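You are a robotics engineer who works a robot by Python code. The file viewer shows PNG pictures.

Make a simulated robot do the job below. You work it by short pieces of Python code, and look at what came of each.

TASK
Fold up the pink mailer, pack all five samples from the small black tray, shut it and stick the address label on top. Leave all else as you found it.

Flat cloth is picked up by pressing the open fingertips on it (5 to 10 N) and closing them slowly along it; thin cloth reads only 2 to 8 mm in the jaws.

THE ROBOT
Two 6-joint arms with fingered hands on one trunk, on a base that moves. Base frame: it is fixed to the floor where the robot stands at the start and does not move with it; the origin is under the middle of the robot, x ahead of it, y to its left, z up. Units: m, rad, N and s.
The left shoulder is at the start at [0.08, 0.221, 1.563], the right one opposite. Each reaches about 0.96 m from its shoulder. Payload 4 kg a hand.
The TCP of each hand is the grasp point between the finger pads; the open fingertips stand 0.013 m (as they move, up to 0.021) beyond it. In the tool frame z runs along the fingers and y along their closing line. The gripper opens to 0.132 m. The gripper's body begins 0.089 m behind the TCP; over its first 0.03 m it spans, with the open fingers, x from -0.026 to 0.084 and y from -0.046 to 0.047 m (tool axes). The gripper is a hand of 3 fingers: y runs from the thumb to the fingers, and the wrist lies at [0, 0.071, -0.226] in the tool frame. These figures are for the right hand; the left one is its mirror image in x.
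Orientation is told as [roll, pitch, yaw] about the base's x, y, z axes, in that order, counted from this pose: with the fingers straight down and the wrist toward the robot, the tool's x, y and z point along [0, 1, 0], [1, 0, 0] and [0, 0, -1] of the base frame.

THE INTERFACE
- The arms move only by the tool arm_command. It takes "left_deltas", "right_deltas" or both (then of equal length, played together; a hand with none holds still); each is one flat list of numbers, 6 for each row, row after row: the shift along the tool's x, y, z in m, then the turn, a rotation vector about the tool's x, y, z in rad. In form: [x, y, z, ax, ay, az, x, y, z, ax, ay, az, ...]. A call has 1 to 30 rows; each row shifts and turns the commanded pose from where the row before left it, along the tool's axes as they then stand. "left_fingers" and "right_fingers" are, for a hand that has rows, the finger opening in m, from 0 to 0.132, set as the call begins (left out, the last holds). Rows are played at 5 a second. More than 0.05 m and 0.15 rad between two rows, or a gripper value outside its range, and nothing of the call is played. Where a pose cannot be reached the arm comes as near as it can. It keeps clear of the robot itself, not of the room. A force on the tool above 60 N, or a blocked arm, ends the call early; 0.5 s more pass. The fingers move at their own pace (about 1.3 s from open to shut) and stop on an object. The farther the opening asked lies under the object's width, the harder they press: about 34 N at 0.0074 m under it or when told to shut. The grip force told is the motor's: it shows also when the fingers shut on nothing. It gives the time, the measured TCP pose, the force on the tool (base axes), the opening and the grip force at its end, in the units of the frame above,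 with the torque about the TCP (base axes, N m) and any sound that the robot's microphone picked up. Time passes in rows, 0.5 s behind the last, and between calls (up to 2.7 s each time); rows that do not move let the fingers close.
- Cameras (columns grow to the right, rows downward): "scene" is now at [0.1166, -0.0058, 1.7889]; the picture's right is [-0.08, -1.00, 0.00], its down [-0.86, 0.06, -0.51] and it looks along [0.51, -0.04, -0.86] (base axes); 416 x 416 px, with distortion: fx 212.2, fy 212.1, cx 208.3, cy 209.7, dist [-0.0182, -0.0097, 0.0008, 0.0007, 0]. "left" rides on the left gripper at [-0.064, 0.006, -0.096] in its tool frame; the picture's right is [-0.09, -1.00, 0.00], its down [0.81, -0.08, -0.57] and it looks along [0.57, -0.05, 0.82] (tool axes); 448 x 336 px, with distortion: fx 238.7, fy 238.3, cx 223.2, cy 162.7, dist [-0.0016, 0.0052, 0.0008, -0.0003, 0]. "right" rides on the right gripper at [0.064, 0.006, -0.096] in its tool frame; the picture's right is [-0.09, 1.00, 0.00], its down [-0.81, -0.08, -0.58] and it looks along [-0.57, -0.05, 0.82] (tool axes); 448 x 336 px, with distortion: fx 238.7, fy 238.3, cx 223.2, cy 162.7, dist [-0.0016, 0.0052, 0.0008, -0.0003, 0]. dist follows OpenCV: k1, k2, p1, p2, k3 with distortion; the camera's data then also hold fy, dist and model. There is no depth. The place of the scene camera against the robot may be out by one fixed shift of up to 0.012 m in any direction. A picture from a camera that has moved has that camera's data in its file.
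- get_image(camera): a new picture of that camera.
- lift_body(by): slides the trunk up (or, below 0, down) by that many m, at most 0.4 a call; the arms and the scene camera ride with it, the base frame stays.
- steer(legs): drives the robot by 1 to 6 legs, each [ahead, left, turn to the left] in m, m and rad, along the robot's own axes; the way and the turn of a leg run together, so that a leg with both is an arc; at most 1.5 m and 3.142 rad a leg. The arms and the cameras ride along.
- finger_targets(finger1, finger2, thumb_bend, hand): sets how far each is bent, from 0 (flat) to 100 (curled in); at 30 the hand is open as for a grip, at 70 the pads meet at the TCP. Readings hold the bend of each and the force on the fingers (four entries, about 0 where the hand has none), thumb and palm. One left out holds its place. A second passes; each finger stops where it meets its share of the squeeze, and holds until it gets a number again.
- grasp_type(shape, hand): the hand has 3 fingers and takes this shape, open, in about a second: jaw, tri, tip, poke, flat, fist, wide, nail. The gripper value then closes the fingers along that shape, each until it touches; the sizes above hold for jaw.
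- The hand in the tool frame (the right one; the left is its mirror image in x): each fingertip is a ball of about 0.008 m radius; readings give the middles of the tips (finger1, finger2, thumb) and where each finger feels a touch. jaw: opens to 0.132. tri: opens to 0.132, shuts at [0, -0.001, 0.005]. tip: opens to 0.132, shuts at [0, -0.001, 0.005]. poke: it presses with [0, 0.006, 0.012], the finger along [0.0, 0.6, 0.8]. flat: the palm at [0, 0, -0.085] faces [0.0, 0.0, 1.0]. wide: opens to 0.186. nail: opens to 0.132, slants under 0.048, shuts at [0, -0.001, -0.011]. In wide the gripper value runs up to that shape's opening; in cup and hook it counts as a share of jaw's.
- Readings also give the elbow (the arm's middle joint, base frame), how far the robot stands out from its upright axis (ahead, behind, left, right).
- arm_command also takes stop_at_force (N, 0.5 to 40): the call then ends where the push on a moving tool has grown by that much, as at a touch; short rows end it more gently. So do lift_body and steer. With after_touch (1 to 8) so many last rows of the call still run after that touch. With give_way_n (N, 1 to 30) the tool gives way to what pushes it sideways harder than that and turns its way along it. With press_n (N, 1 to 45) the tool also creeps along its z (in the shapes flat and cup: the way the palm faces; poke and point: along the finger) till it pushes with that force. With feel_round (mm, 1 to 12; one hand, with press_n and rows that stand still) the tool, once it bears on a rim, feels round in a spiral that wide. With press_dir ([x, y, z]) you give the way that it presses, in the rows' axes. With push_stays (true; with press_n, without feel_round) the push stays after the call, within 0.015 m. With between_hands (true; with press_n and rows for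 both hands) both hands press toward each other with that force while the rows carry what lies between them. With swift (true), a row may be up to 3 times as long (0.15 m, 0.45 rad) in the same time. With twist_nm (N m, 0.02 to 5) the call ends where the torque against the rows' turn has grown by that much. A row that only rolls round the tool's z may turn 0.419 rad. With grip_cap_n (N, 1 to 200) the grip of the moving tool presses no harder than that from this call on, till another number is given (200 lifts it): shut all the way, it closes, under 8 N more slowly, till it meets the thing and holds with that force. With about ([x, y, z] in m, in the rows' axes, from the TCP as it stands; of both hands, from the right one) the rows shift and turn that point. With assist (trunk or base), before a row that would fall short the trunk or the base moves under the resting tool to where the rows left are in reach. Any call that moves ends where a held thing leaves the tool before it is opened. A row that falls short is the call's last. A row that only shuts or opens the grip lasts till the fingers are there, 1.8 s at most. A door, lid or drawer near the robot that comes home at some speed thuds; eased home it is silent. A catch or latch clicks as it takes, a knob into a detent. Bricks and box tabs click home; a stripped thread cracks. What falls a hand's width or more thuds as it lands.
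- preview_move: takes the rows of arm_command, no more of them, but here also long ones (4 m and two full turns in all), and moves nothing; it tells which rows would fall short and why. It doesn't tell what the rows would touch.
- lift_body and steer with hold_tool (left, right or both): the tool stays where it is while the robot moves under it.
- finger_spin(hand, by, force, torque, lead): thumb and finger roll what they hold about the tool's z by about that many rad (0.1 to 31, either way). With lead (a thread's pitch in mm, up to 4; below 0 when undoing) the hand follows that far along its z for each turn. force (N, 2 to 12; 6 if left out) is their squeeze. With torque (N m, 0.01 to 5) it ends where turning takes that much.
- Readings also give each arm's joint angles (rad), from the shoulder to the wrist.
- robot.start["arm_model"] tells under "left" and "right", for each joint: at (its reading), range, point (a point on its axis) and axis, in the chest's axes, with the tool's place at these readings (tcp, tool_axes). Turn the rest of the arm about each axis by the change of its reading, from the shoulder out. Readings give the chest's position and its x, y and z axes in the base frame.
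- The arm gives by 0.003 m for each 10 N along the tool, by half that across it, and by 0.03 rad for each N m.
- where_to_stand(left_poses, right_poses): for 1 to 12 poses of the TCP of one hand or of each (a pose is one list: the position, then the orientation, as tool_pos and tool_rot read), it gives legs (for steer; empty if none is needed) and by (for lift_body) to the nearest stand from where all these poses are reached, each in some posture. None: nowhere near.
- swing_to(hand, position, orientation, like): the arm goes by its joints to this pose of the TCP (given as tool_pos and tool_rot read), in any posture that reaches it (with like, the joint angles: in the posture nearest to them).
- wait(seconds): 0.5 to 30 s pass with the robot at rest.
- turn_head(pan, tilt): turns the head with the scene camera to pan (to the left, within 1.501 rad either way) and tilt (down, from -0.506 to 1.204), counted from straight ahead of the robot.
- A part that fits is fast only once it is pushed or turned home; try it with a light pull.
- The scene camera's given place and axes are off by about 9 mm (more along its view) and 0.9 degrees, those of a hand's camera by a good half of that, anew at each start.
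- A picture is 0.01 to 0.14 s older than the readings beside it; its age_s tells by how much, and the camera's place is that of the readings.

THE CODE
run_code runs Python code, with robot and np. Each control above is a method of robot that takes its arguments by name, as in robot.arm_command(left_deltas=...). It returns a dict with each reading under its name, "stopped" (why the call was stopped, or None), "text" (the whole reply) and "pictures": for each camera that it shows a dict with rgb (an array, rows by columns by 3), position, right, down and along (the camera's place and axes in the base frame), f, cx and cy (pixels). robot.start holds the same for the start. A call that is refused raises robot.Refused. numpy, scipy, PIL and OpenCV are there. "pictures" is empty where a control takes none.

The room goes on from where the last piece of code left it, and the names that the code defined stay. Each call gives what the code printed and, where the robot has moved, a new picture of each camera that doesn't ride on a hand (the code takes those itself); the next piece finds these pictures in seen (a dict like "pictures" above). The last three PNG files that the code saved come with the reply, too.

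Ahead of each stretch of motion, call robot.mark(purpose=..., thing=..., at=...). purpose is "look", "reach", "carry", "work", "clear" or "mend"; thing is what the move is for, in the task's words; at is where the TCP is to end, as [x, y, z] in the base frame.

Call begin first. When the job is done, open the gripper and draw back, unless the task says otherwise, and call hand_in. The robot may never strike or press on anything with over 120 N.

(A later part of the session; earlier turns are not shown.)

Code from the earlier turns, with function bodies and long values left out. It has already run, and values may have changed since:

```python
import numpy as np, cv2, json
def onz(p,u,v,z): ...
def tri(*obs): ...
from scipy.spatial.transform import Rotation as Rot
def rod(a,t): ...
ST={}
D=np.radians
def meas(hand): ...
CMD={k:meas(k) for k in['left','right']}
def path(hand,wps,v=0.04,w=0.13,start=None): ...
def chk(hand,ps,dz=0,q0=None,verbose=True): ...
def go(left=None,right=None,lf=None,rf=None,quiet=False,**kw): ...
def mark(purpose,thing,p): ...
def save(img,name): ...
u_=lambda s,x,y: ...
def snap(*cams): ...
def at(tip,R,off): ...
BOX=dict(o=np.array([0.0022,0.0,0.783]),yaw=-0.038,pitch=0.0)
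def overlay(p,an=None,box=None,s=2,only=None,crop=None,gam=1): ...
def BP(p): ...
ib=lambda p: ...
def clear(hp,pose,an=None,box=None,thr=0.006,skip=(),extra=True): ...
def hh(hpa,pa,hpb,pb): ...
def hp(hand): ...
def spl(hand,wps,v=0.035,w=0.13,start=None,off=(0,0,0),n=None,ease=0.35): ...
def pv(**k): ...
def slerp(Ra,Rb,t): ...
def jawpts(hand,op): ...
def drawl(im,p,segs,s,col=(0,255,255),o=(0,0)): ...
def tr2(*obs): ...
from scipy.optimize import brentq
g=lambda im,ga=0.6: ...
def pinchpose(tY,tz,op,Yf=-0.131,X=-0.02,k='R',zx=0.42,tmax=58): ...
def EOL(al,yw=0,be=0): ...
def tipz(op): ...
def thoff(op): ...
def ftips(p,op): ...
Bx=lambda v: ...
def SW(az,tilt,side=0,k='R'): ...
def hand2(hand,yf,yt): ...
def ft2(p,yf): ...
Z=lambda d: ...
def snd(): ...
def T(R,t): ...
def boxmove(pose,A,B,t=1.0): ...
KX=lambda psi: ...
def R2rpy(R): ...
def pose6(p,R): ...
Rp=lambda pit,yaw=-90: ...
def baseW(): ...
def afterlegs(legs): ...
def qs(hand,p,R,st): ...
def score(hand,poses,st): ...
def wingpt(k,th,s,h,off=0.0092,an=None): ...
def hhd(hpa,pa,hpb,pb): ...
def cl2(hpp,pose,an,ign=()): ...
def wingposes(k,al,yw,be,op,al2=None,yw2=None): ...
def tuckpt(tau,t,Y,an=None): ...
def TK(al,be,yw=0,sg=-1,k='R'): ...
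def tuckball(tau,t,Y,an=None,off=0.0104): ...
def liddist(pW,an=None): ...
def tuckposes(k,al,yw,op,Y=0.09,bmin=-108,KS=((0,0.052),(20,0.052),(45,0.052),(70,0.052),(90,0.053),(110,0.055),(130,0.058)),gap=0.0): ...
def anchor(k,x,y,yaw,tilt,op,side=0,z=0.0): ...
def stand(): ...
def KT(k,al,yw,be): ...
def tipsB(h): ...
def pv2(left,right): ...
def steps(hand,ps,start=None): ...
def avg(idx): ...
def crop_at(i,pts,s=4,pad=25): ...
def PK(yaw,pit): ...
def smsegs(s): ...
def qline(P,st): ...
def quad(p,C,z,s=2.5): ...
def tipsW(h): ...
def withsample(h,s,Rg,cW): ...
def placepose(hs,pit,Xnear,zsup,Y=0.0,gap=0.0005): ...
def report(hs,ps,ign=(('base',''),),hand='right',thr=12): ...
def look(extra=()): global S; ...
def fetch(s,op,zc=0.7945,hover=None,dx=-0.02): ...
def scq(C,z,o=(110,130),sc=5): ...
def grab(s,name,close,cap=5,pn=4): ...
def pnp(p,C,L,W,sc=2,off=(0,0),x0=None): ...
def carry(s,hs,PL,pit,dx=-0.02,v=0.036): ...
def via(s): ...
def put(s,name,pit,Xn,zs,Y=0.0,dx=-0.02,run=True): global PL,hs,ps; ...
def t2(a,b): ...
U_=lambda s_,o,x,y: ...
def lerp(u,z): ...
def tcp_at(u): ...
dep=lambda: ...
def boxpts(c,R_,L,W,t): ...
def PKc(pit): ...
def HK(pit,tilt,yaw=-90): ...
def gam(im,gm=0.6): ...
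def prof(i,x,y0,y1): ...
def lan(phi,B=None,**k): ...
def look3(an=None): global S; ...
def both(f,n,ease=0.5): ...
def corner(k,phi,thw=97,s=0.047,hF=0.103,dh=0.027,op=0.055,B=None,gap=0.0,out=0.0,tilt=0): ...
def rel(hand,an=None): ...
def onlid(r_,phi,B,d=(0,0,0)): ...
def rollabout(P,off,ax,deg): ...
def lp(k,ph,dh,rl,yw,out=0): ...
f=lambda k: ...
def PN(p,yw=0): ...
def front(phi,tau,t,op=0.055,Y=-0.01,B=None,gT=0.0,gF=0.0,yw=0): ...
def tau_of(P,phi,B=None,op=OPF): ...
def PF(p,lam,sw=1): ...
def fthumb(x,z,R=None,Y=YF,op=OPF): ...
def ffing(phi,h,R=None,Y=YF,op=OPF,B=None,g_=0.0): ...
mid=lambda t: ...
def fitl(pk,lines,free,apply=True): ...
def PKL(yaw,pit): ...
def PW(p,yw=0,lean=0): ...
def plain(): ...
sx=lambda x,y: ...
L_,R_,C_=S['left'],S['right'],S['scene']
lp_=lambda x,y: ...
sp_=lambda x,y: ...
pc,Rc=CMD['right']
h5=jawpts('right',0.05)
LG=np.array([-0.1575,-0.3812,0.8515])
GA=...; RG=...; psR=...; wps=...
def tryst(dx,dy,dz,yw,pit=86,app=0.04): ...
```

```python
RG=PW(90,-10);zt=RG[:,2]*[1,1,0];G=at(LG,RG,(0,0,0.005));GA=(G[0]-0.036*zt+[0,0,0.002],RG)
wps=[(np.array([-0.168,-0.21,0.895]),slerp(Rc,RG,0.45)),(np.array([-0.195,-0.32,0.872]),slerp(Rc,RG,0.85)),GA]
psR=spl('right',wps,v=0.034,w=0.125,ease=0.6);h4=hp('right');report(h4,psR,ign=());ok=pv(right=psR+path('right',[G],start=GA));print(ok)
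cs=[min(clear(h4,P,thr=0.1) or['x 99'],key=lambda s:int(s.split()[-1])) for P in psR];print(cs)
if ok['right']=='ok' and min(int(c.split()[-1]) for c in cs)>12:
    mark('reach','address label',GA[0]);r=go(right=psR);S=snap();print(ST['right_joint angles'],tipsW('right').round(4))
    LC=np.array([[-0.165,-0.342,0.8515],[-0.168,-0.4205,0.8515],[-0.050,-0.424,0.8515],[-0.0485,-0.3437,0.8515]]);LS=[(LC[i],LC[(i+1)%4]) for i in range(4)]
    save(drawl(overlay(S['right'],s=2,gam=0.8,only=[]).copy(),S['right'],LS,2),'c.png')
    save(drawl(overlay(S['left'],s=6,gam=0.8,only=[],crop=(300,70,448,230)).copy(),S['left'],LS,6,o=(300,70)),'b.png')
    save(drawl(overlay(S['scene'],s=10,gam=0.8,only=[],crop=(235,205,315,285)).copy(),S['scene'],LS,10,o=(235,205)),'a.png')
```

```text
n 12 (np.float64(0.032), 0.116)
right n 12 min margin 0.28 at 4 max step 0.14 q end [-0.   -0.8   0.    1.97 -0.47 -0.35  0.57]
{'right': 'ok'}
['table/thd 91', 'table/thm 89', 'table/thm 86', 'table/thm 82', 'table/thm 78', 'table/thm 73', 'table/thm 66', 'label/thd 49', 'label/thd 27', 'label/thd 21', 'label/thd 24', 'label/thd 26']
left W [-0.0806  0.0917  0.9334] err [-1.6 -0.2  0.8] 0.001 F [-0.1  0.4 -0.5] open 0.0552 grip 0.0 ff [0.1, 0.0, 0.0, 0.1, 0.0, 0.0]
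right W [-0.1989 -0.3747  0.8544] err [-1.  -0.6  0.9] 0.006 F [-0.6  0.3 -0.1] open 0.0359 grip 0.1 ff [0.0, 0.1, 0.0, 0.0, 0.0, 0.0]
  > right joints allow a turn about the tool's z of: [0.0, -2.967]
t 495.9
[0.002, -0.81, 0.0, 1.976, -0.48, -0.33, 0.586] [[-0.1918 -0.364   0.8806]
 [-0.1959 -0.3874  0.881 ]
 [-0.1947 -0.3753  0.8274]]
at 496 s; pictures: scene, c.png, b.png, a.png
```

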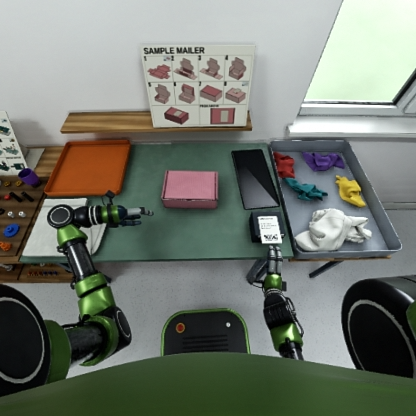

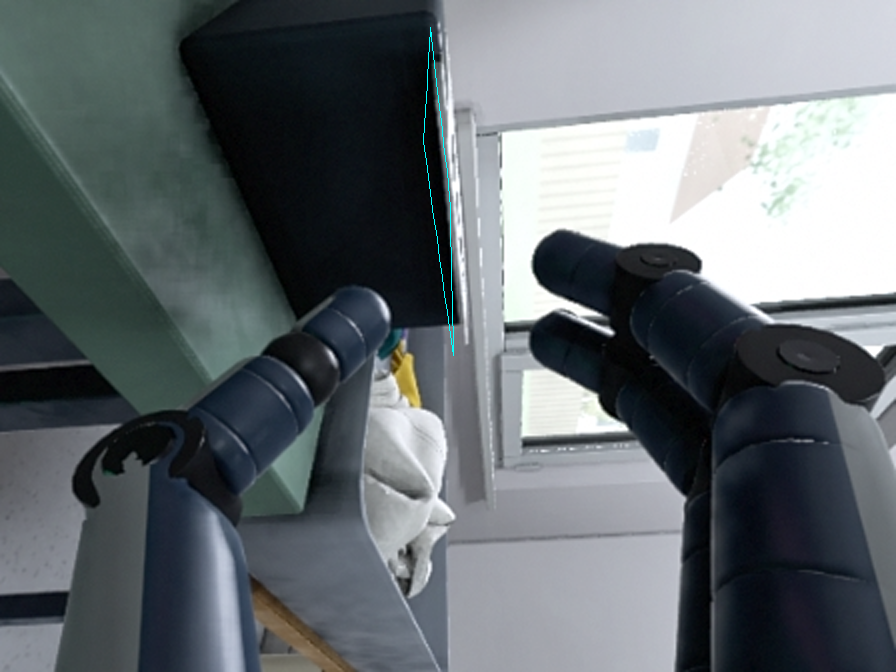

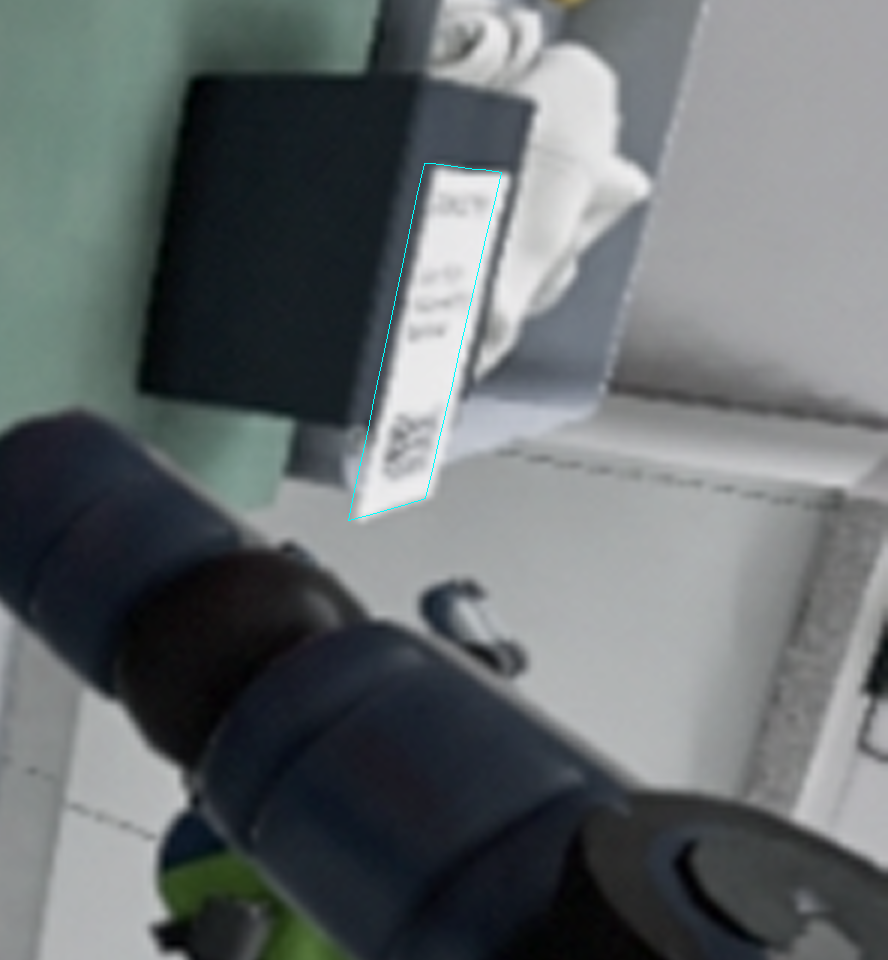

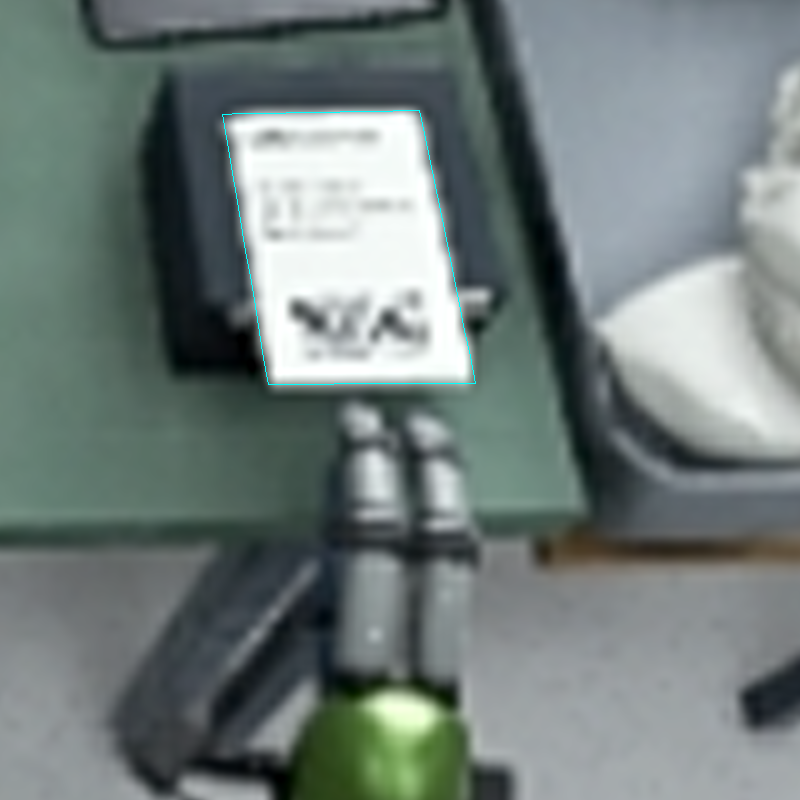

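```python
save(overlay(S['right'],s=5,gam=0.6,only=[],crop=(170,0,280,190)),'b.png')
LG=np.array([-0.1555,-0.3812,0.8543]);G=at(LG,RG,(0,0,0.005))
psR=spl('right',[G],n=4,ease=0.7);ok=pv(right=psR);print(ok);chk('right',psR)
if ok['right']=='ok':
    mark('reach','address label',G[0]);r=go(right=psR,quiet=True)
    r=go(right=[G]*3,rf=0.0,grip_cap_n=12);print(tipsW('right').round(4),ST['right_fingertips'],ST['right_touch'])
    S=snap();save(overlay(S['right'],s=2,gam=0.7,only=[]),'c.png')
    save(np.hstack([overlay(S['left'],s=5,gam=0.8,only=[],crop=(300,70,448,230)),drawl(overlay(S['scene'],s=10,gam=0.8,only=[],crop=(235,205,315,285)).copy(),S['scene'],LS,10,o=(235,205))]),'a.png')
```

```text
{'right': 'ok'}
right n 4 min margin 0.37 at 0 max step 0.09 q end [ 0.06 -0.71  0.    1.95 -0.28 -0.39  0.35]
left W [-0.0803  0.0917  0.9332] err [-1.3 -0.2  0.6] 0.001 F [ 0.2  0.4 -0.2] open 0.0552 grip 0.1 ff [0.0, 0.1, 0.0, 0.0, 0.1, 0.0]
right W [-0.1605 -0.3801  0.8561] err [-0.1  0.3  1.8] 0.008 F [ 1.6 -1.   0.3] open 0.0 grip 12.8 ff [5.4, 4.5, 0.0, 0.0, 8.8, 0.1]
  > right joints allow a turn about the tool's z of: [0.0, 0.0]
t 499.3
[[-0.1534 -0.3691  0.8615]
 [-0.1584 -0.3927  0.8616]
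 [-0.158  -0.3799  0.8504]] [[0.012, 0.0053, 0.0051], [-0.0121, 0.0055, 0.0043], [0.0006, -0.0057, 0.0024]] [[0.0127, 0.0009, 0.0046], [-0.0118, 0.0017, 0.0046], [0.0004, 0.0, 0.0026]]
at 499 s; pictures: scene, b.png, c.png, a.png
```

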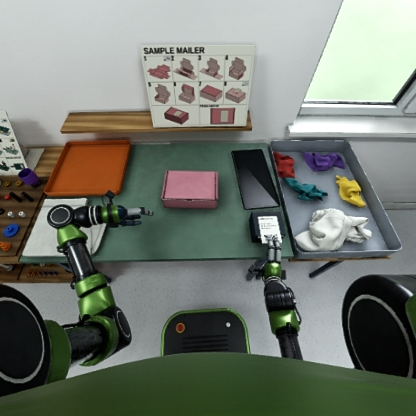

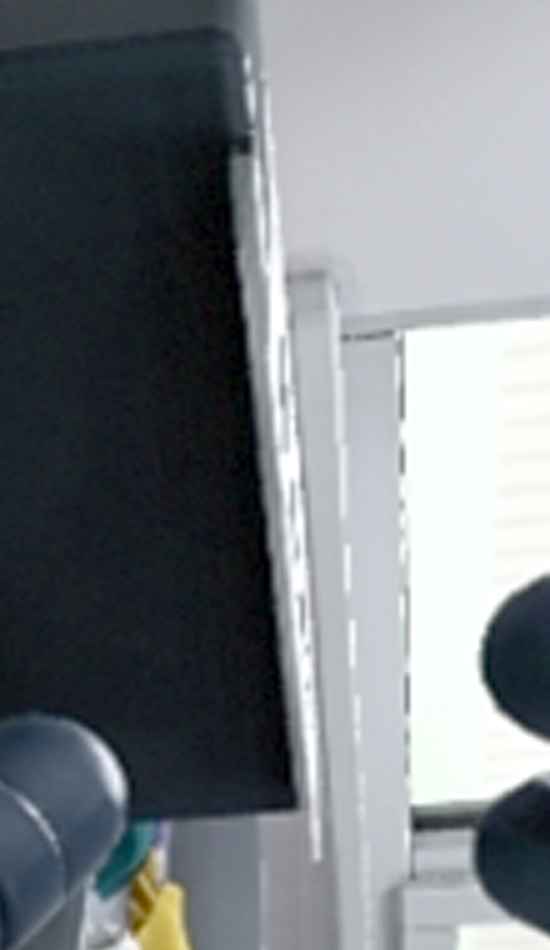

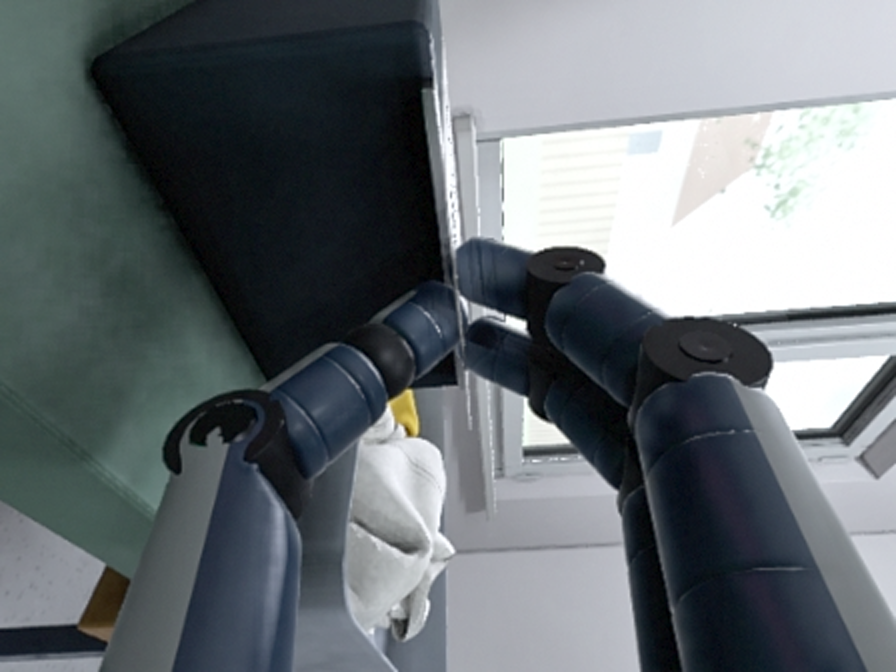

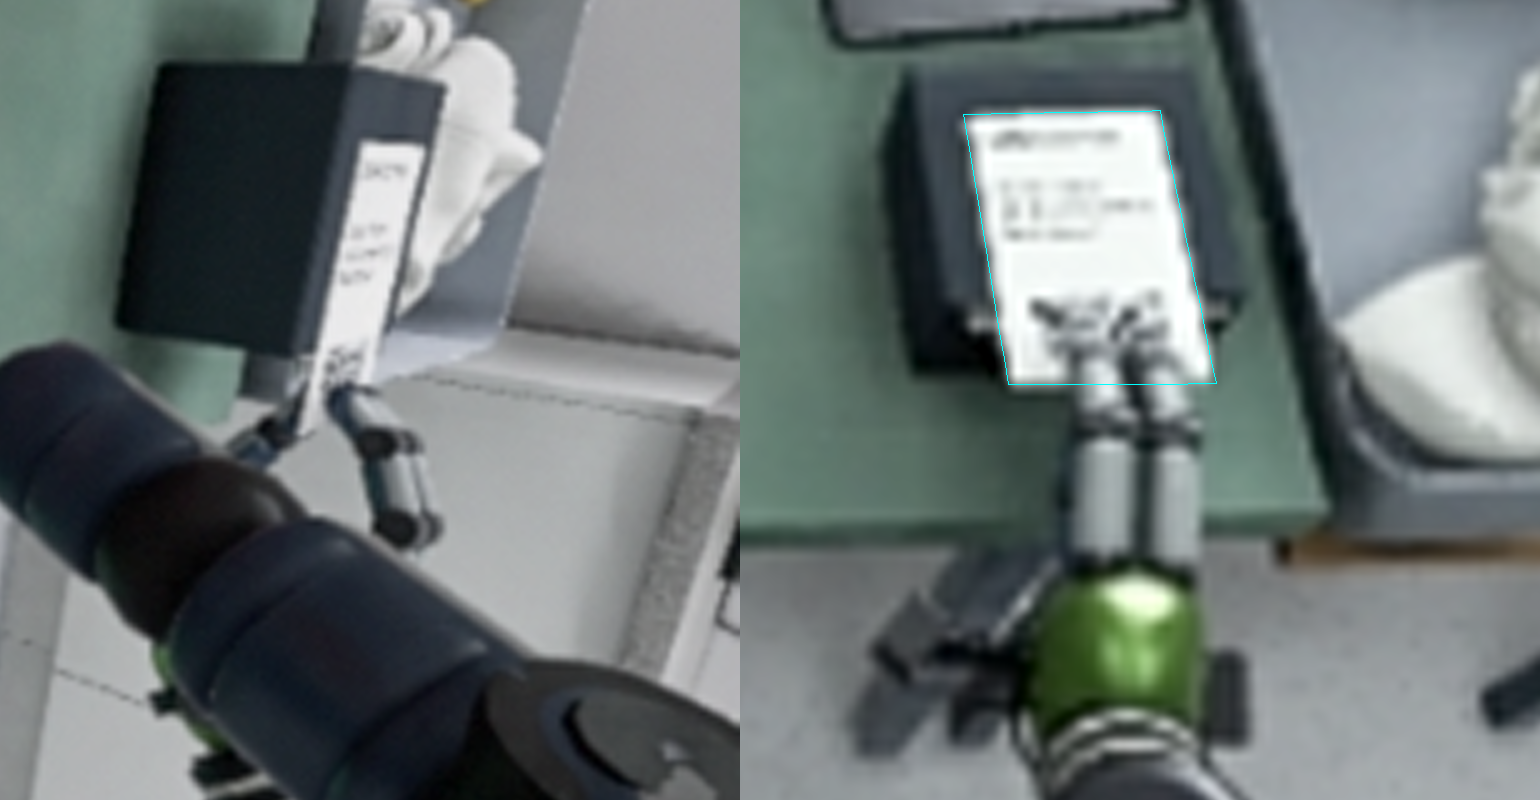

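```python
p,R=CMD['right'];psR=spl('right',[(p+[-0.008,0.001,0.008],R),(p+[-0.014,0.008,0.045],R)],n=6,ease=0.3)
ok=pv(right=psR);print(ok);chk('right',psR)
def lablook():
    global S
    S=snap();save(overlay(S['right'],s=2,gam=0.7,only=[]),'c.png')
    save(np.hstack([overlay(S['left'],s=5,gam=0.8,only=[],crop=(300,70,448,230)),drawl(overlay(S['scene'],s=10,gam=0.8,only=[],crop=(235,205,315,285)).copy(),S['scene'],LS,10,o=(235,205))]),'a.png')
if ok['right']=='ok':
    mark('work','address label',psR[-1][0]);r=go(right=psR,stop_at_force=9);print(ST['right_fingertips'],ST['right_touch']);lablook()
```

```text
{'right': 'ok'}
right n 6 min margin 0.36 at 5 max step 0.05 q end [-0.03 -0.79  0.    2.11 -0.37 -0.49  0.48]
left W [-0.0804  0.0917  0.9334] err [-1.5 -0.2  0.8] 0.003 F [ 0.8  1.1 -0.7] open 0.0552 grip 0.0 ff [0.0, 0.1, 0.0, 0.0, 0.1, 0.0]
right W [-0.1748 -0.3711  0.8986] err [-0.4  1.3 -0.7] 0.005 F [-1.   0.4 -0.6] open 0.0 grip 12.0 ff [5.4, 4.9, 0.1, 0.0, 10.2, 0.0]
  > right joints allow a turn about the tool's z of: [0.0, -2.967]
t 501.7
[[0.012, 0.0053, 0.0051], [-0.0121, 0.0064, 0.0033], [0.0006, -0.0057, 0.0024]] [[0.0126, -0.0003, 0.0051], [-0.0112, 0.0012, 0.0047], [-0.0006, -0.0007, 0.004]]
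at 502 s; pictures: scene, c.png, a.png
```

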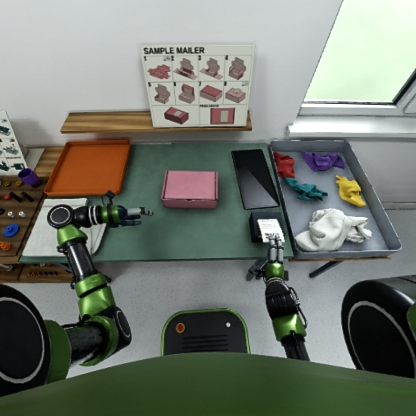

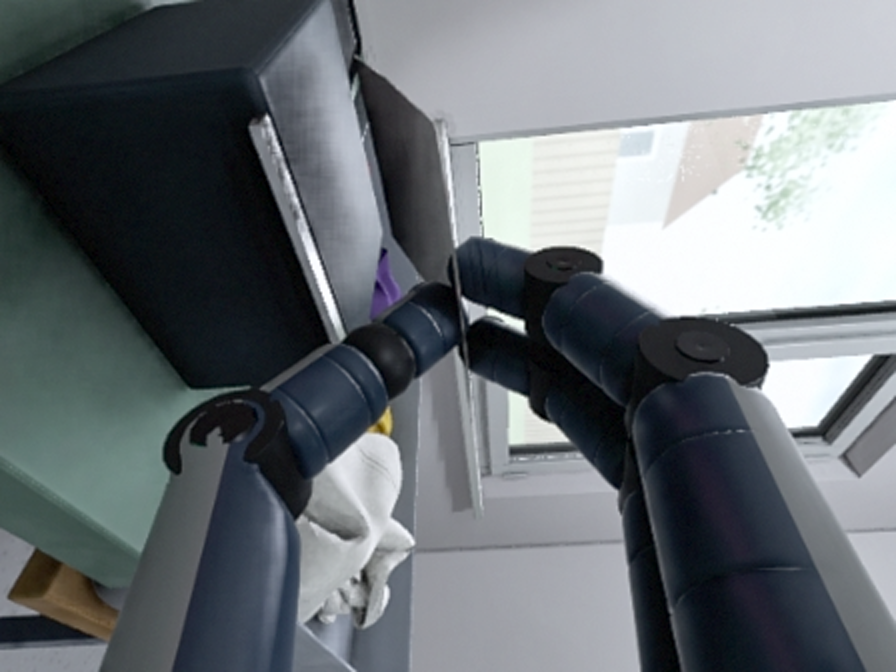

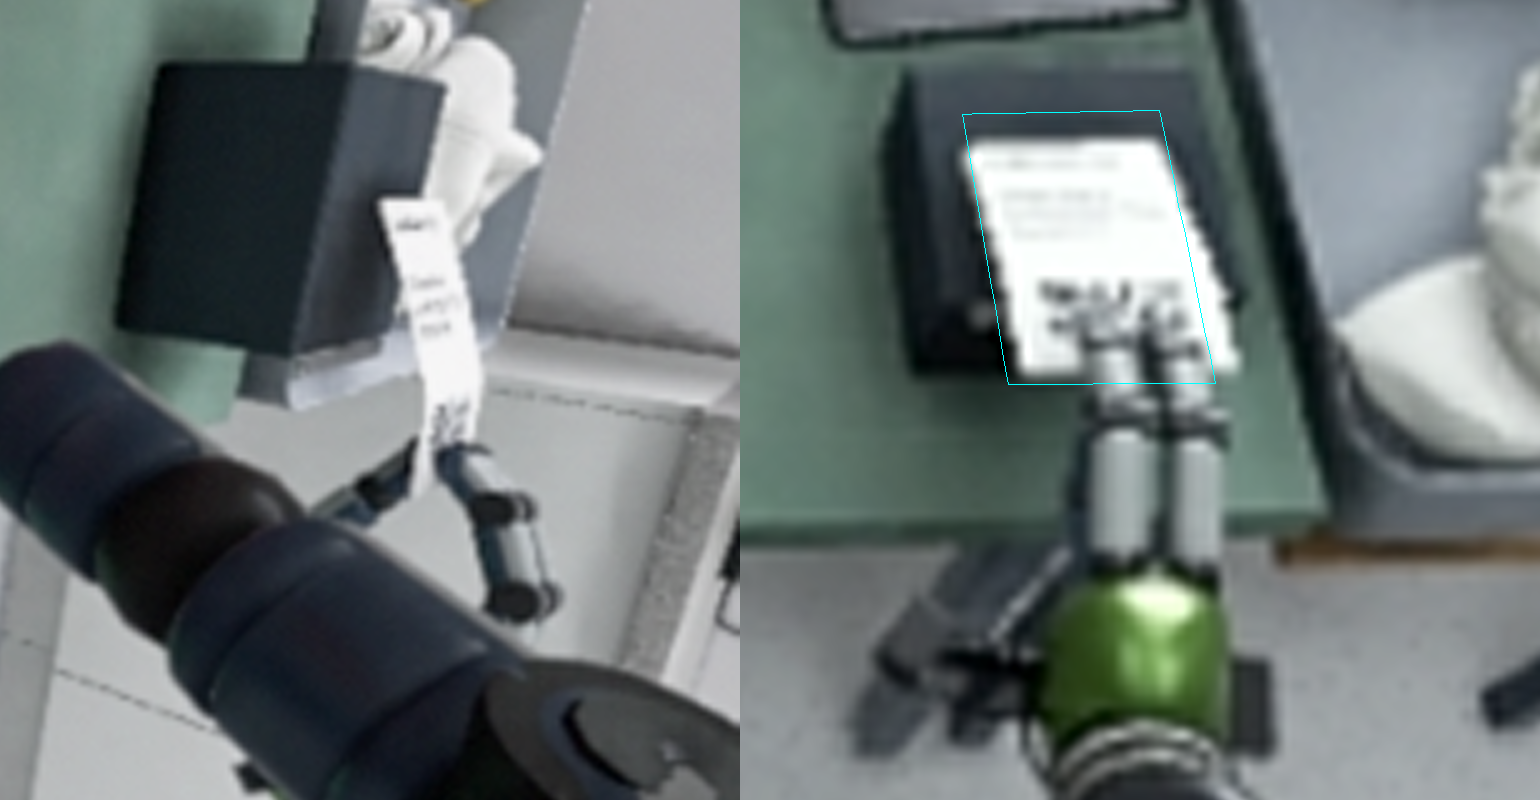

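```python
L_,R_,C_=S['left'],S['right'],S['scene']
lp_=lambda x,y:(L_,300+(x+.5)/5-.5,70+(y+.5)/5-.5);sp_=lambda x,y:(C_,235+(x-740+.5)/10-.5,205+(y+.5)/10-.5);rp_=lambda x,y:(R_,*u_(2,x,y))
pm,Rm=meas('right');LP={}
for nme,obs in(('far-left',[lp_(379,200),sp_(965,140),rp_(355,56)]),('far-right',[lp_(443,202),sp_(1160,138),rp_(392,236)]),('near-left',[lp_(413,500),sp_(1019,377),rp_(455,252)]),('near-right',[sp_(1240,372),rp_(473,432)])):
    X,e=tri(*obs);LP[nme]=X;print(nme,X.round(4),np.round(e,4),'tool',((X-pm)@Rm).round(4))
    if len(obs)==3:print('   L+R',tri(obs[0],obs[2])[0].round(4),'L+S',tri(obs[0],obs[1])[0].round(4))
save(overlay(R_,s=5,gam=0.6,only=[],crop=(150,10,270,230)),'c.png');save(overlay(L_,s=12,gam=0.8,only=[],crop=(360,100,410,180)),'b.png')
```

```text
far-left [-0.0703 -0.3366  0.8691] [0.0023 0.0011 0.0018] tool [ 0.052  -0.03    0.0968]
   L+R [-0.0707 -0.3356  0.8691] L+S [-0.0701 -0.3379  0.867 ]
far-right [-0.0722 -0.4131  0.8693] [0.0012 0.0014 0.0014] tool [-0.0237 -0.0297  0.1082]
   L+R [-0.0727 -0.4111  0.8695] L+S [-0.0724 -0.4148  0.8682]
near-left [-0.1819 -0.337   0.9008] [0.003  0.0047 0.0059] tool [ 0.0323  0.0022 -0.0129]
   L+R [-0.1809 -0.3434  0.9007] L+S [-0.1798 -0.3332  0.8994]
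near-right [-0.1828 -0.4094  0.9024] [0.0014 0.0014] tool [-0.0392  0.0039 -0.0013]
at 502 s; pictures: c.png, b.png
```

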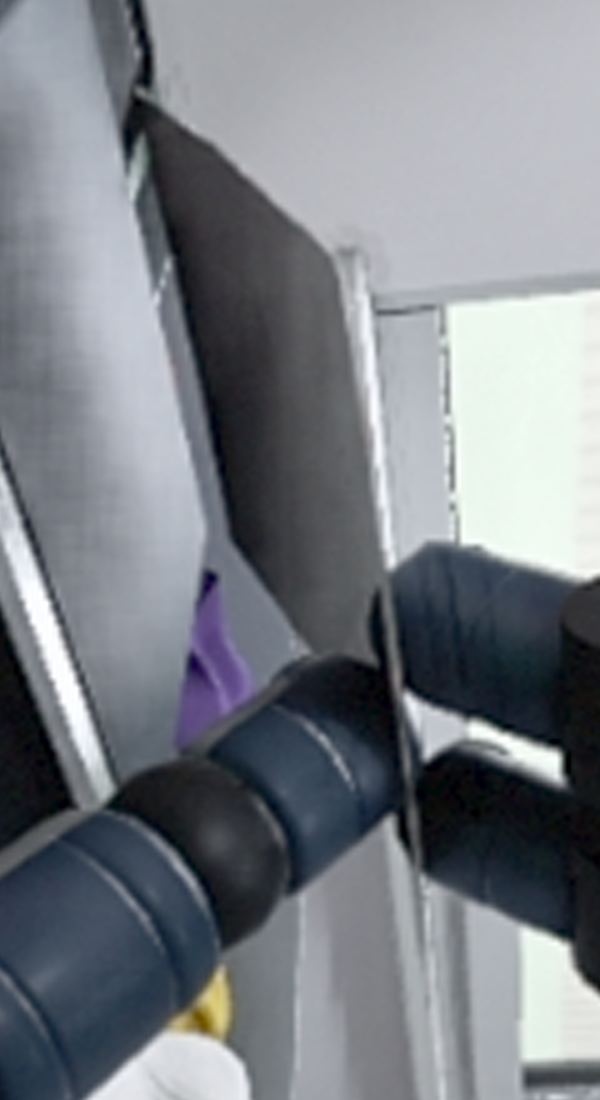

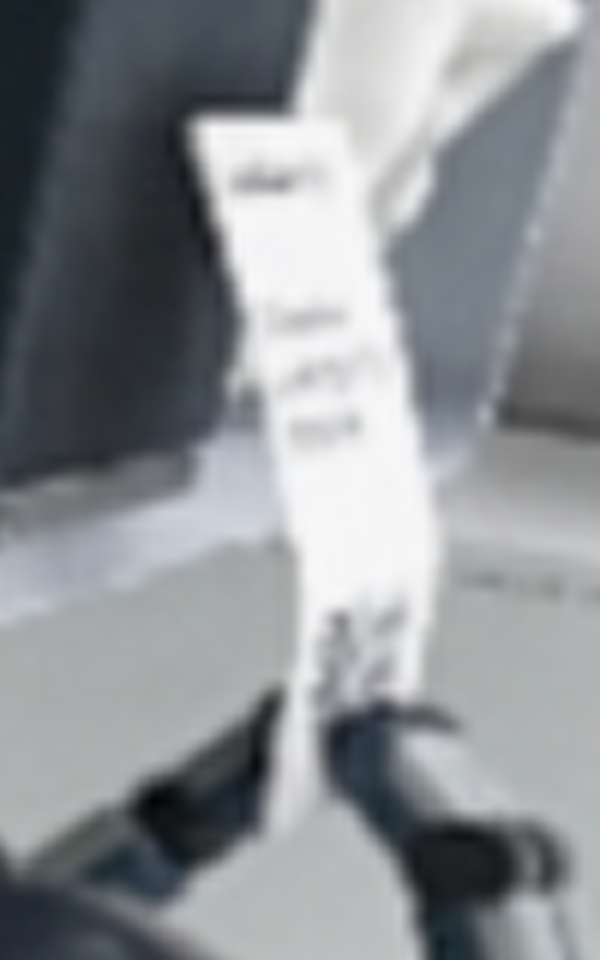

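```python
from scipy.optimize import minimize
SL=0.117/4
def labshape(nd,ztcp=None,k=None,x0=0.0):
    """side profile (x,z) of the label's joints, relative to the TCP in x; lid as a floor if ztcp is given"""
    k=k or KL;a0=-D(nd+4);p0=np.array([x0,ztcp or 0])-0.0072*np.array([np.cos(a0),np.sin(a0)])+[0,0.001]
    def pts(th):
        a=a0+np.r_[0,np.cumsum(th)];return p0+np.vstack([[0,0],np.cumsum(SL*np.c_[np.cos(a),np.sin(a)],0)])
    E=lambda th:(pts(th)[1:,1]+pts(th)[:-1,1]).sum()/2/SL+0.5*k*(th**2).sum()
    con=[{'type':'ineq','fun':lambda th:(pts(th)[2:,1]-(0.0763+0.041*pts(th)[2:,0]))*100}] if ztcp else []
    return pts(minimize(E,np.full(3,0.1),constraints=con,method='SLSQP').x)
KL=brentq(lambda k:labshape(0,k=k)[-1,1]+0.030,5,100);print(KL,labshape(0).round(4).tolist())
XF=0.0572;LAY=[]
for nd,z in((16,0.152),(16,0.1345),(20,0.127),(26,0.117),(31,0.1075)):
    zz=min(z,0.1345);x=XF-labshape(nd,zz,x0=-0.04)[-1,0]-0.04;LAY.append((nd,x,z));print(nd,round(x,4),z,labshape(nd,z,x0=x).round(3).tolist())
YL=-0.011
RP=lambda nd:rod([0,0,1],BOX['yaw'])@rod([0,1,0],D(nd))@PW(90,-8.5)
LW=[(BP((x,YL+0.001,z)),RP(nd)) for nd,x,z in LAY];hR=hp('right')
for P in LW:print(round(qs('right',*P,stand())[1],2),clear(hR,P,thr=0.02))
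def PLL(lean,yw,pit=0):return rod([0,0,1],BOX['yaw']+D(yw))@rod([1,0,0],-D(lean))@PKL(0,pit)
print(CMD['left'][1].round(2),PLL(35,25).round(2))
OPL=0.055;FM=np.array([0,OPL/2+0.008,tipz(OPL)]);hL=hp('left')
lidz=lambda x:0.0763+0.041*x
for lean in(25,35):
  for yw in(20,30,40):
    R=PLL(lean,yw);P=at(BP((0.04,YL,lidz(0.04)+0.0095)),R,FM);q,m,sl=qs('left',*P,stand())
    print(lean,yw,round(m,2),round(sl,3),hh(hL,P,hR,LW[-1]),'wrist',(P[0]+R@[0,0.071,-0.226]).round(3),'turn',round(np.degrees(Rot.from_matrix(CMD['left'][1].T@R).magnitude())),clear(hL,P,thr=0.01))
print((LW[-1][0]+LW[-1][1]@[0,0.071,-0.226]).round(3))
```

```text
20.758035850066523 [[-0.0072, 0.0015], [0.022, -0.0005], [0.0501, -0.0085], [0.0775, -0.0189], [0.1045, -0.03]]
16 -0.0363 0.152 [[-0.043, 0.155], [-0.016, 0.145], [0.01, 0.131], [0.034, 0.114], [0.057, 0.097]]
16 -0.0363 0.1345 [[-0.043, 0.138], [-0.016, 0.128], [0.01, 0.113], [0.034, 0.096], [0.057, 0.079]]
20 -0.0409 0.127 [[-0.047, 0.131], [-0.021, 0.119], [0.005, 0.105], [0.031, 0.092], [0.057, 0.079]]
26 -0.0447 0.117 [[-0.051, 0.122], [-0.026, 0.107], [0.001, 0.095], [0.029, 0.086], [0.057, 0.079]]
31 -0.0461 0.1075 [[-0.052, 0.113], [-0.028, 0.096], [-0.001, 0.085], [0.028, 0.08], [0.057, 0.079]]
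0.59 []
0.63 []
0.57 ['F/thp 19']
0.49 ['F/thm 14', 'lid/thm 19']
0.43 ['F/thm 8', 'lid/thm 11', 'tuck/thm 13']
[[-0.95  0.04  0.32]
 [-0.17  0.76 -0.62]
 [-0.27 -0.65 -0.72]] [[-0.93 -0.3   0.21]
 [-0.36  0.76 -0.53]
 [-0.   -0.57 -0.82]]
25 20 0.71 0.024 f2m-f1d 41 wrist [0.124 0.037 1.065] turn 24 ['lid/f1d 2']
25 30 0.87 0.042 f2p-f1d 37 wrist [0.102 0.029 1.065] turn 29 ['lid/f1d 2']
25 40 0.99 0.057 f2p-f1d 33 wrist [0.083 0.017 1.065] turn 36 ['lid/f1d 2']
35 20 0.69 0.022 f2m-f1d 40 wrist [0.115 0.068 1.039] turn 18 ['lid/f1d 1']
35 30 0.89 0.044 f2p-f1d 34 wrist [0.088 0.057 1.039] turn 24 ['lid/f1d 1']
35 40 1.03 0.064 f2p-f1d 29 wrist [0.064 0.043 1.039] turn 32 ['lid/f1d 2']
[-0.078 -0.038  1.066]
at 502 s; pictures: none, as the robot has not moved
```

```python
RLp=PLL(36,30);LA=at(BP((0.025,0.075,0.135)),RLp,FM)
pc,Rc=CMD['right']
wps=[(np.array([-0.172,-0.33,0.922]),slerp(Rc,LW[0][1],0.1)),(np.array([-0.12,-0.22,0.945]),slerp(Rc,LW[0][1],0.4)),(np.array([-0.01,-0.115,0.95]),slerp(Rc,LW[0][1],0.8)),LW[0]]
psR=spl('right',wps,v=0.032,w=0.12,ease=0.7);n=len(psR)
psL=spl('left',[LA],n=n,ease=0.8)
m1=report(hR,psR,ign=());m2=report(hL,psL,ign=(),hand='left');ok=pv2(psL,psR);print(ok)
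print([round(float((P[0]+P[1]@[0.014,-0.030,0.1025])[2]),3) for P in psR],min(hhd(hL,a,hR,b) for a,b in zip(psL,psR)))
PP=at(BP((0.033,YL,lidz(0.033)+0.009)),RLp,FM)
print(pv2(psL[::2]+[LA]+spl('left',[PP],start=LA,n=4),psR[::2]+LW))
def lab3():
    global S,TG
    S=snap();c=[BP((x,YL+y,lidz(x))) for x,y in((-0.0595,0.039),(-0.0595,-0.039),(0.0572,-0.039),(0.0572,0.039))];TG=[(c[i],c[(i+1)%4]) for i in range(4)]
    save(drawl(overlay(S['right'],s=2,gam=0.9,only=['lid']).copy(),S['right'],TG,2,col=(255,255,0)),'c.png');save(drawl(overlay(S['left'],s=2,gam=0.9,only=['lid']).copy(),S['left'],TG,2,col=(255,255,0)),'b.png')
    save(drawl(overlay(S['scene'],s=10,gam=0.9,only=[],crop=(150,150,240,230)).copy(),S['scene'],TG,10,o=(150,150)),'a.png')
if ok=='ok' and m1>0.05 and m2>0.05:
    mark('carry','address label',LW[0][0]);r=go(left=psL,right=psR);lab3()
```

```text
n 18 (np.float64(0.033), 0.024)
right n 18 min margin 0.35 at 4 max step 0.17 q end [-0.66  0.27  0.    1.51 -0.48 -1.42  0.86]
n 18 (np.float64(0.021), 0.032)
left n 18 min margin 0.16 at 0 max step 0.05 q end [ 0.05  0.54  0.    1.15  1.27 -1.23  1.79]
ok
[0.874, 0.881, 0.888, 0.893, 0.897, 0.901, 0.903, 0.904, 0.903, 0.902, 0.901, 0.899, 0.897, 0.894, 0.889, 0.884, 0.88, 0.877] 67.0
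ok
left W [ 0.1619 -0.0228  0.9434] err [-0.2  0.8  0.6] 0.004 F [-0.1 -0.7 -0.4] open 0.0552 grip 0.1 ff [0.1, 0.1, 0.0, 0.0, 0.0, 0.1]
right W [ 0.0846 -0.0797  0.9351] err [0.5 2.  0.6] 0.005 F [-0.4  0.2  0.7] open 0.0 grip 11.9 ff [5.7, 4.6, 0.0, 0.0, 9.4, 0.1]
  > left joints allow a turn about the tool's z of: [1.745, -0.873]
  > right joints allow a turn about the tool's z of: [1.571, -4.189]
t 506.0
at 506 s; pictures: scene, c.png, b.png, a.png
```

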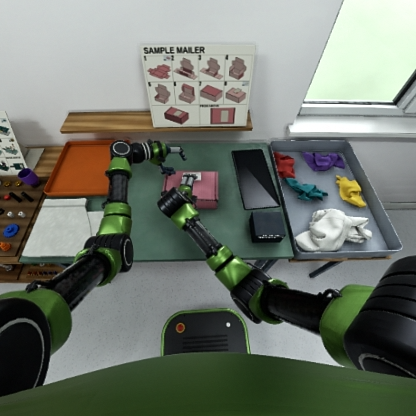

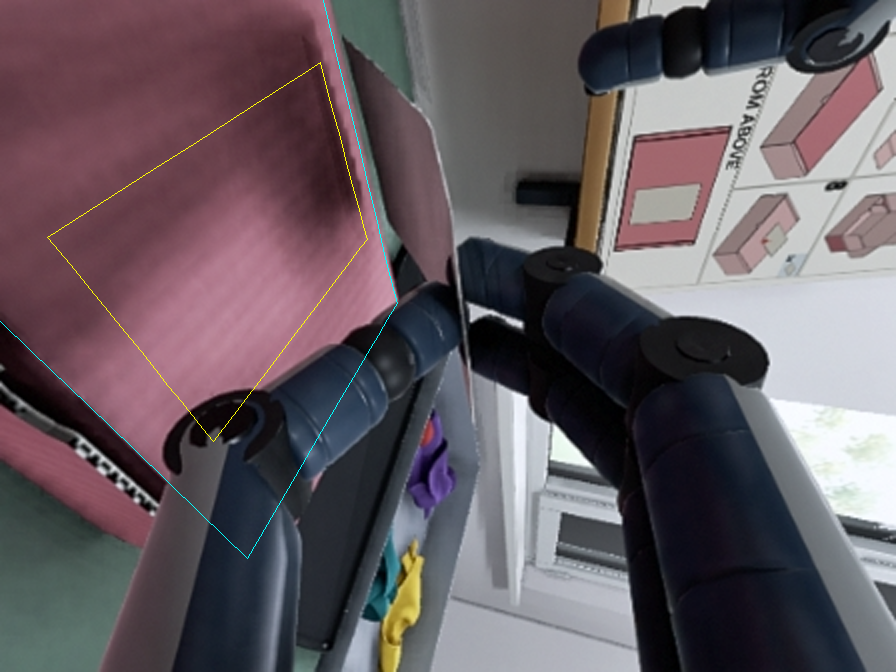

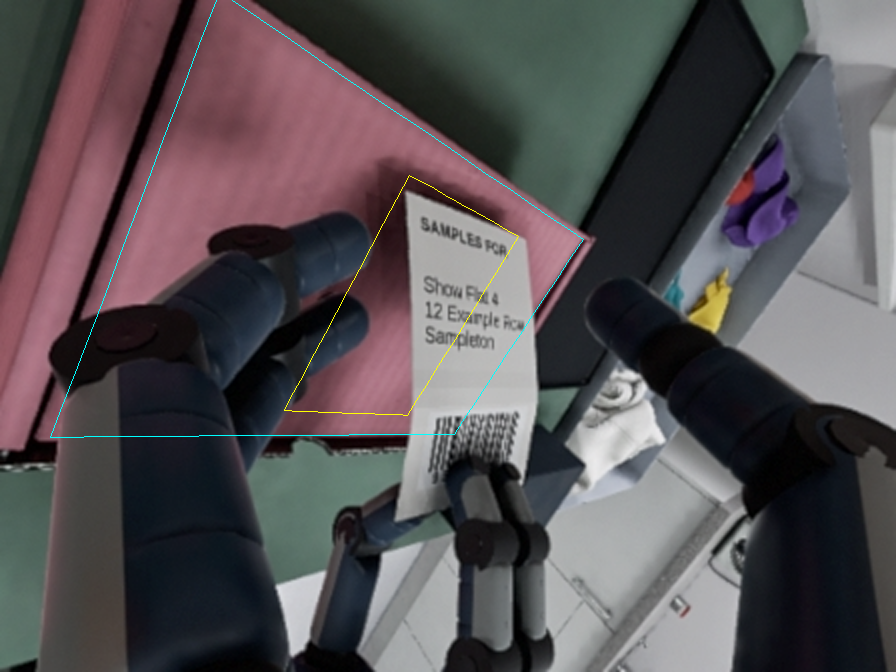

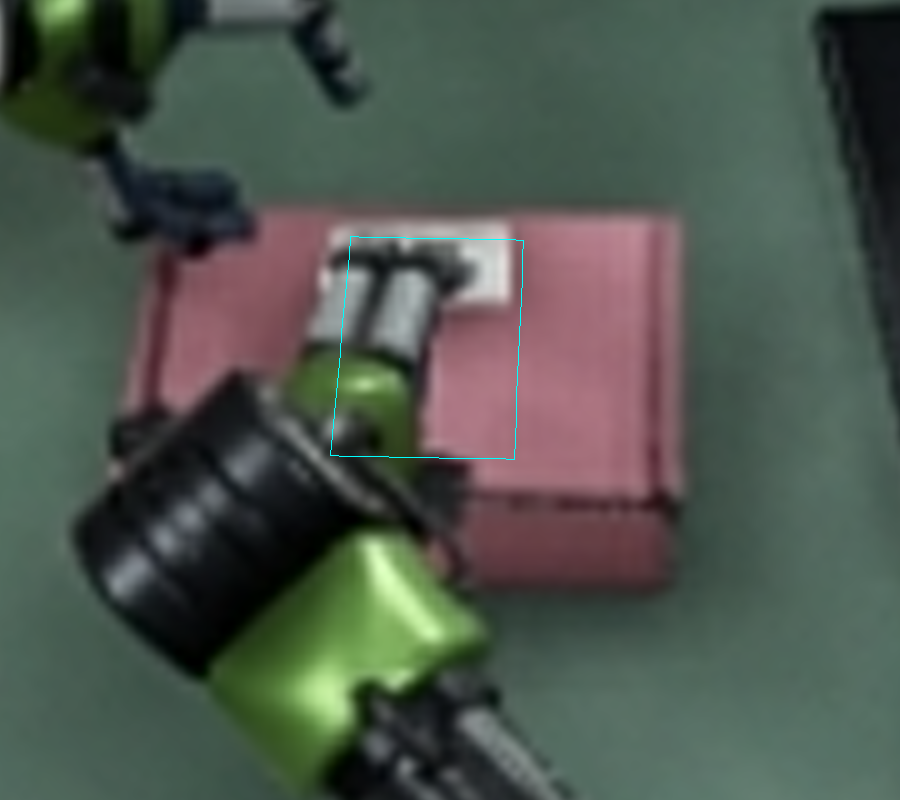

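```python
L_,R_,C_=S['left'],S['right'],S['scene']
lp_=lambda x,y:(L_,*u_(2,x,y));sp_=lambda x,y:(C_,150+(x+.5)/10-.5,150+(y+.5)/10-.5);rp_=lambda x,y:(R_,*u_(2,x,y))
for nme,obs in(('far-left',[lp_(405,190),rp_(345,37),sp_(331,226)]),('far-right',[lp_(525,238),rp_(383,207),sp_(510,222)]),('near-left',[lp_(396,521),rp_(454,252)])):
    X,e=tri(*obs[:2]);print(nme,ib(X).round(4),np.round(e,4),ib(tri(obs[0],obs[-1])[0]).round(4))
print('lid corners by left cam',[ib(onz(*lp_(*u),0.7825+z)).round(4) for u,z in(((587,238),0.0793),((232,0),0.0793),((53,440),0.0735))],'right cam',ib(onz(*rp_(398,300),0.8618)).round(4),ib(onz(*rp_(327,0),0.8618)).round(4))
print(ib(meas('right')[0]).round(4))
```

```text
far-left [0.052  0.0374 0.0938] [0.0006 0.0006] [0.0521 0.0354 0.0909]
far-right [ 0.0578 -0.0337  0.0927] [0.0022 0.0022] [ 0.0583 -0.044   0.0883]
near-left [-0.0456  0.0232  0.1558] [0.0029 0.0029] [-0.0456  0.0232  0.1558]
lid corners by left cam [array([ 0.0753, -0.1065,  0.0793]), array([0.0737, 0.1037, 0.0793]), array([-0.075 ,  0.1061,  0.0735])] right cam [ 0.0722 -0.1023  0.0793] [0.0728 0.0446 0.0793]
[-0.0359 -0.008   0.1526]
at 506 s; pictures: none, as the robot has not moved
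```

```python
RP=lambda nd:rod([0,0,1],BOX['yaw'])@rod([0,1,0],D(nd))@PW(90,-12.6)
LW=[(BP((x,YL,z)),RP(nd)) for nd,x,z in((16,-0.035,0.1395),(20,-0.0402,0.129),(26,-0.0447,0.1175),(31,-0.0462,0.1075))]
n=10;psR=spl('right',LW,n=n-2,ease=0.5);psR=psR+[psR[-1]]*2
PH=at(BP((0.031,YL+0.002,lidz(0.031)+0.024)),RLp,FM)
psL=spl('left',[at(BP((0.03,0.025,0.132)),RLp,FM),PH],n=n,ease=0.7)
chk('right',psR);chk('left',psL);ok=pv2(psL,psR);print(ok,min(hhd(hL,a,hR,b) for a,b in zip(psL,psR)),[clear(hR,P,thr=0.012) for P in psR[-3:]])
if ok=='ok':
    mark('carry','address label',LW[-1][0]);r=go(left=psL,right=psR);lab3();print(tipsB('left'),tipsB('right'))
```

```text
right n 10 min margin 0.40 at 7 max step 0.05 q end [-0.63  0.36  0.    1.39 -0.33 -1.61  0.86]
left n 10 min margin 0.79 at 0 max step 0.03 q end [-0.1   0.54  0.    1.06  1.28 -1.06  1.74]
ok 27.0 [['F/thm 8', 'lid/thm 11'], ['F/thm 8', 'lid/thm 11'], ['F/thm 8', 'lid/thm 11']]
left W [ 0.1635 -0.1069  0.91  ] err [0.8 1.  0.7] 0.006 F [0.6 0.4 0.5] open 0.0552 grip 0.0 ff [0.0, 0.1, 0.0, 0.0, 0.0, 0.1]
right W [ 0.0738 -0.0808  0.8926] err [-0.4  1.3  2.6] 0.007 F [-1.2  0.1 -0.4] open 0.0 grip 11.8 ff [5.9, 5.0, 0.1, 0.0, 10.1, 0.1]
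  > left joints allow a turn about the tool's z of: [2.443, -0.524]
  > right joints allow a turn about the tool's z of: [1.92, -0.175]
t 509.0
[array([ 0.0409, -0.0016,  0.1026]), array([ 0.0214, -0.0141,  0.1013]), array([ 0.059 , -0.0572,  0.1458])] [array([-0.0375,  0.0009,  0.1108]), array([-0.0412, -0.0223,  0.1149]), array([-0.0475, -0.0097,  0.1039])]
at 509 s; pictures: scene, c.png, b.png, a.png
```

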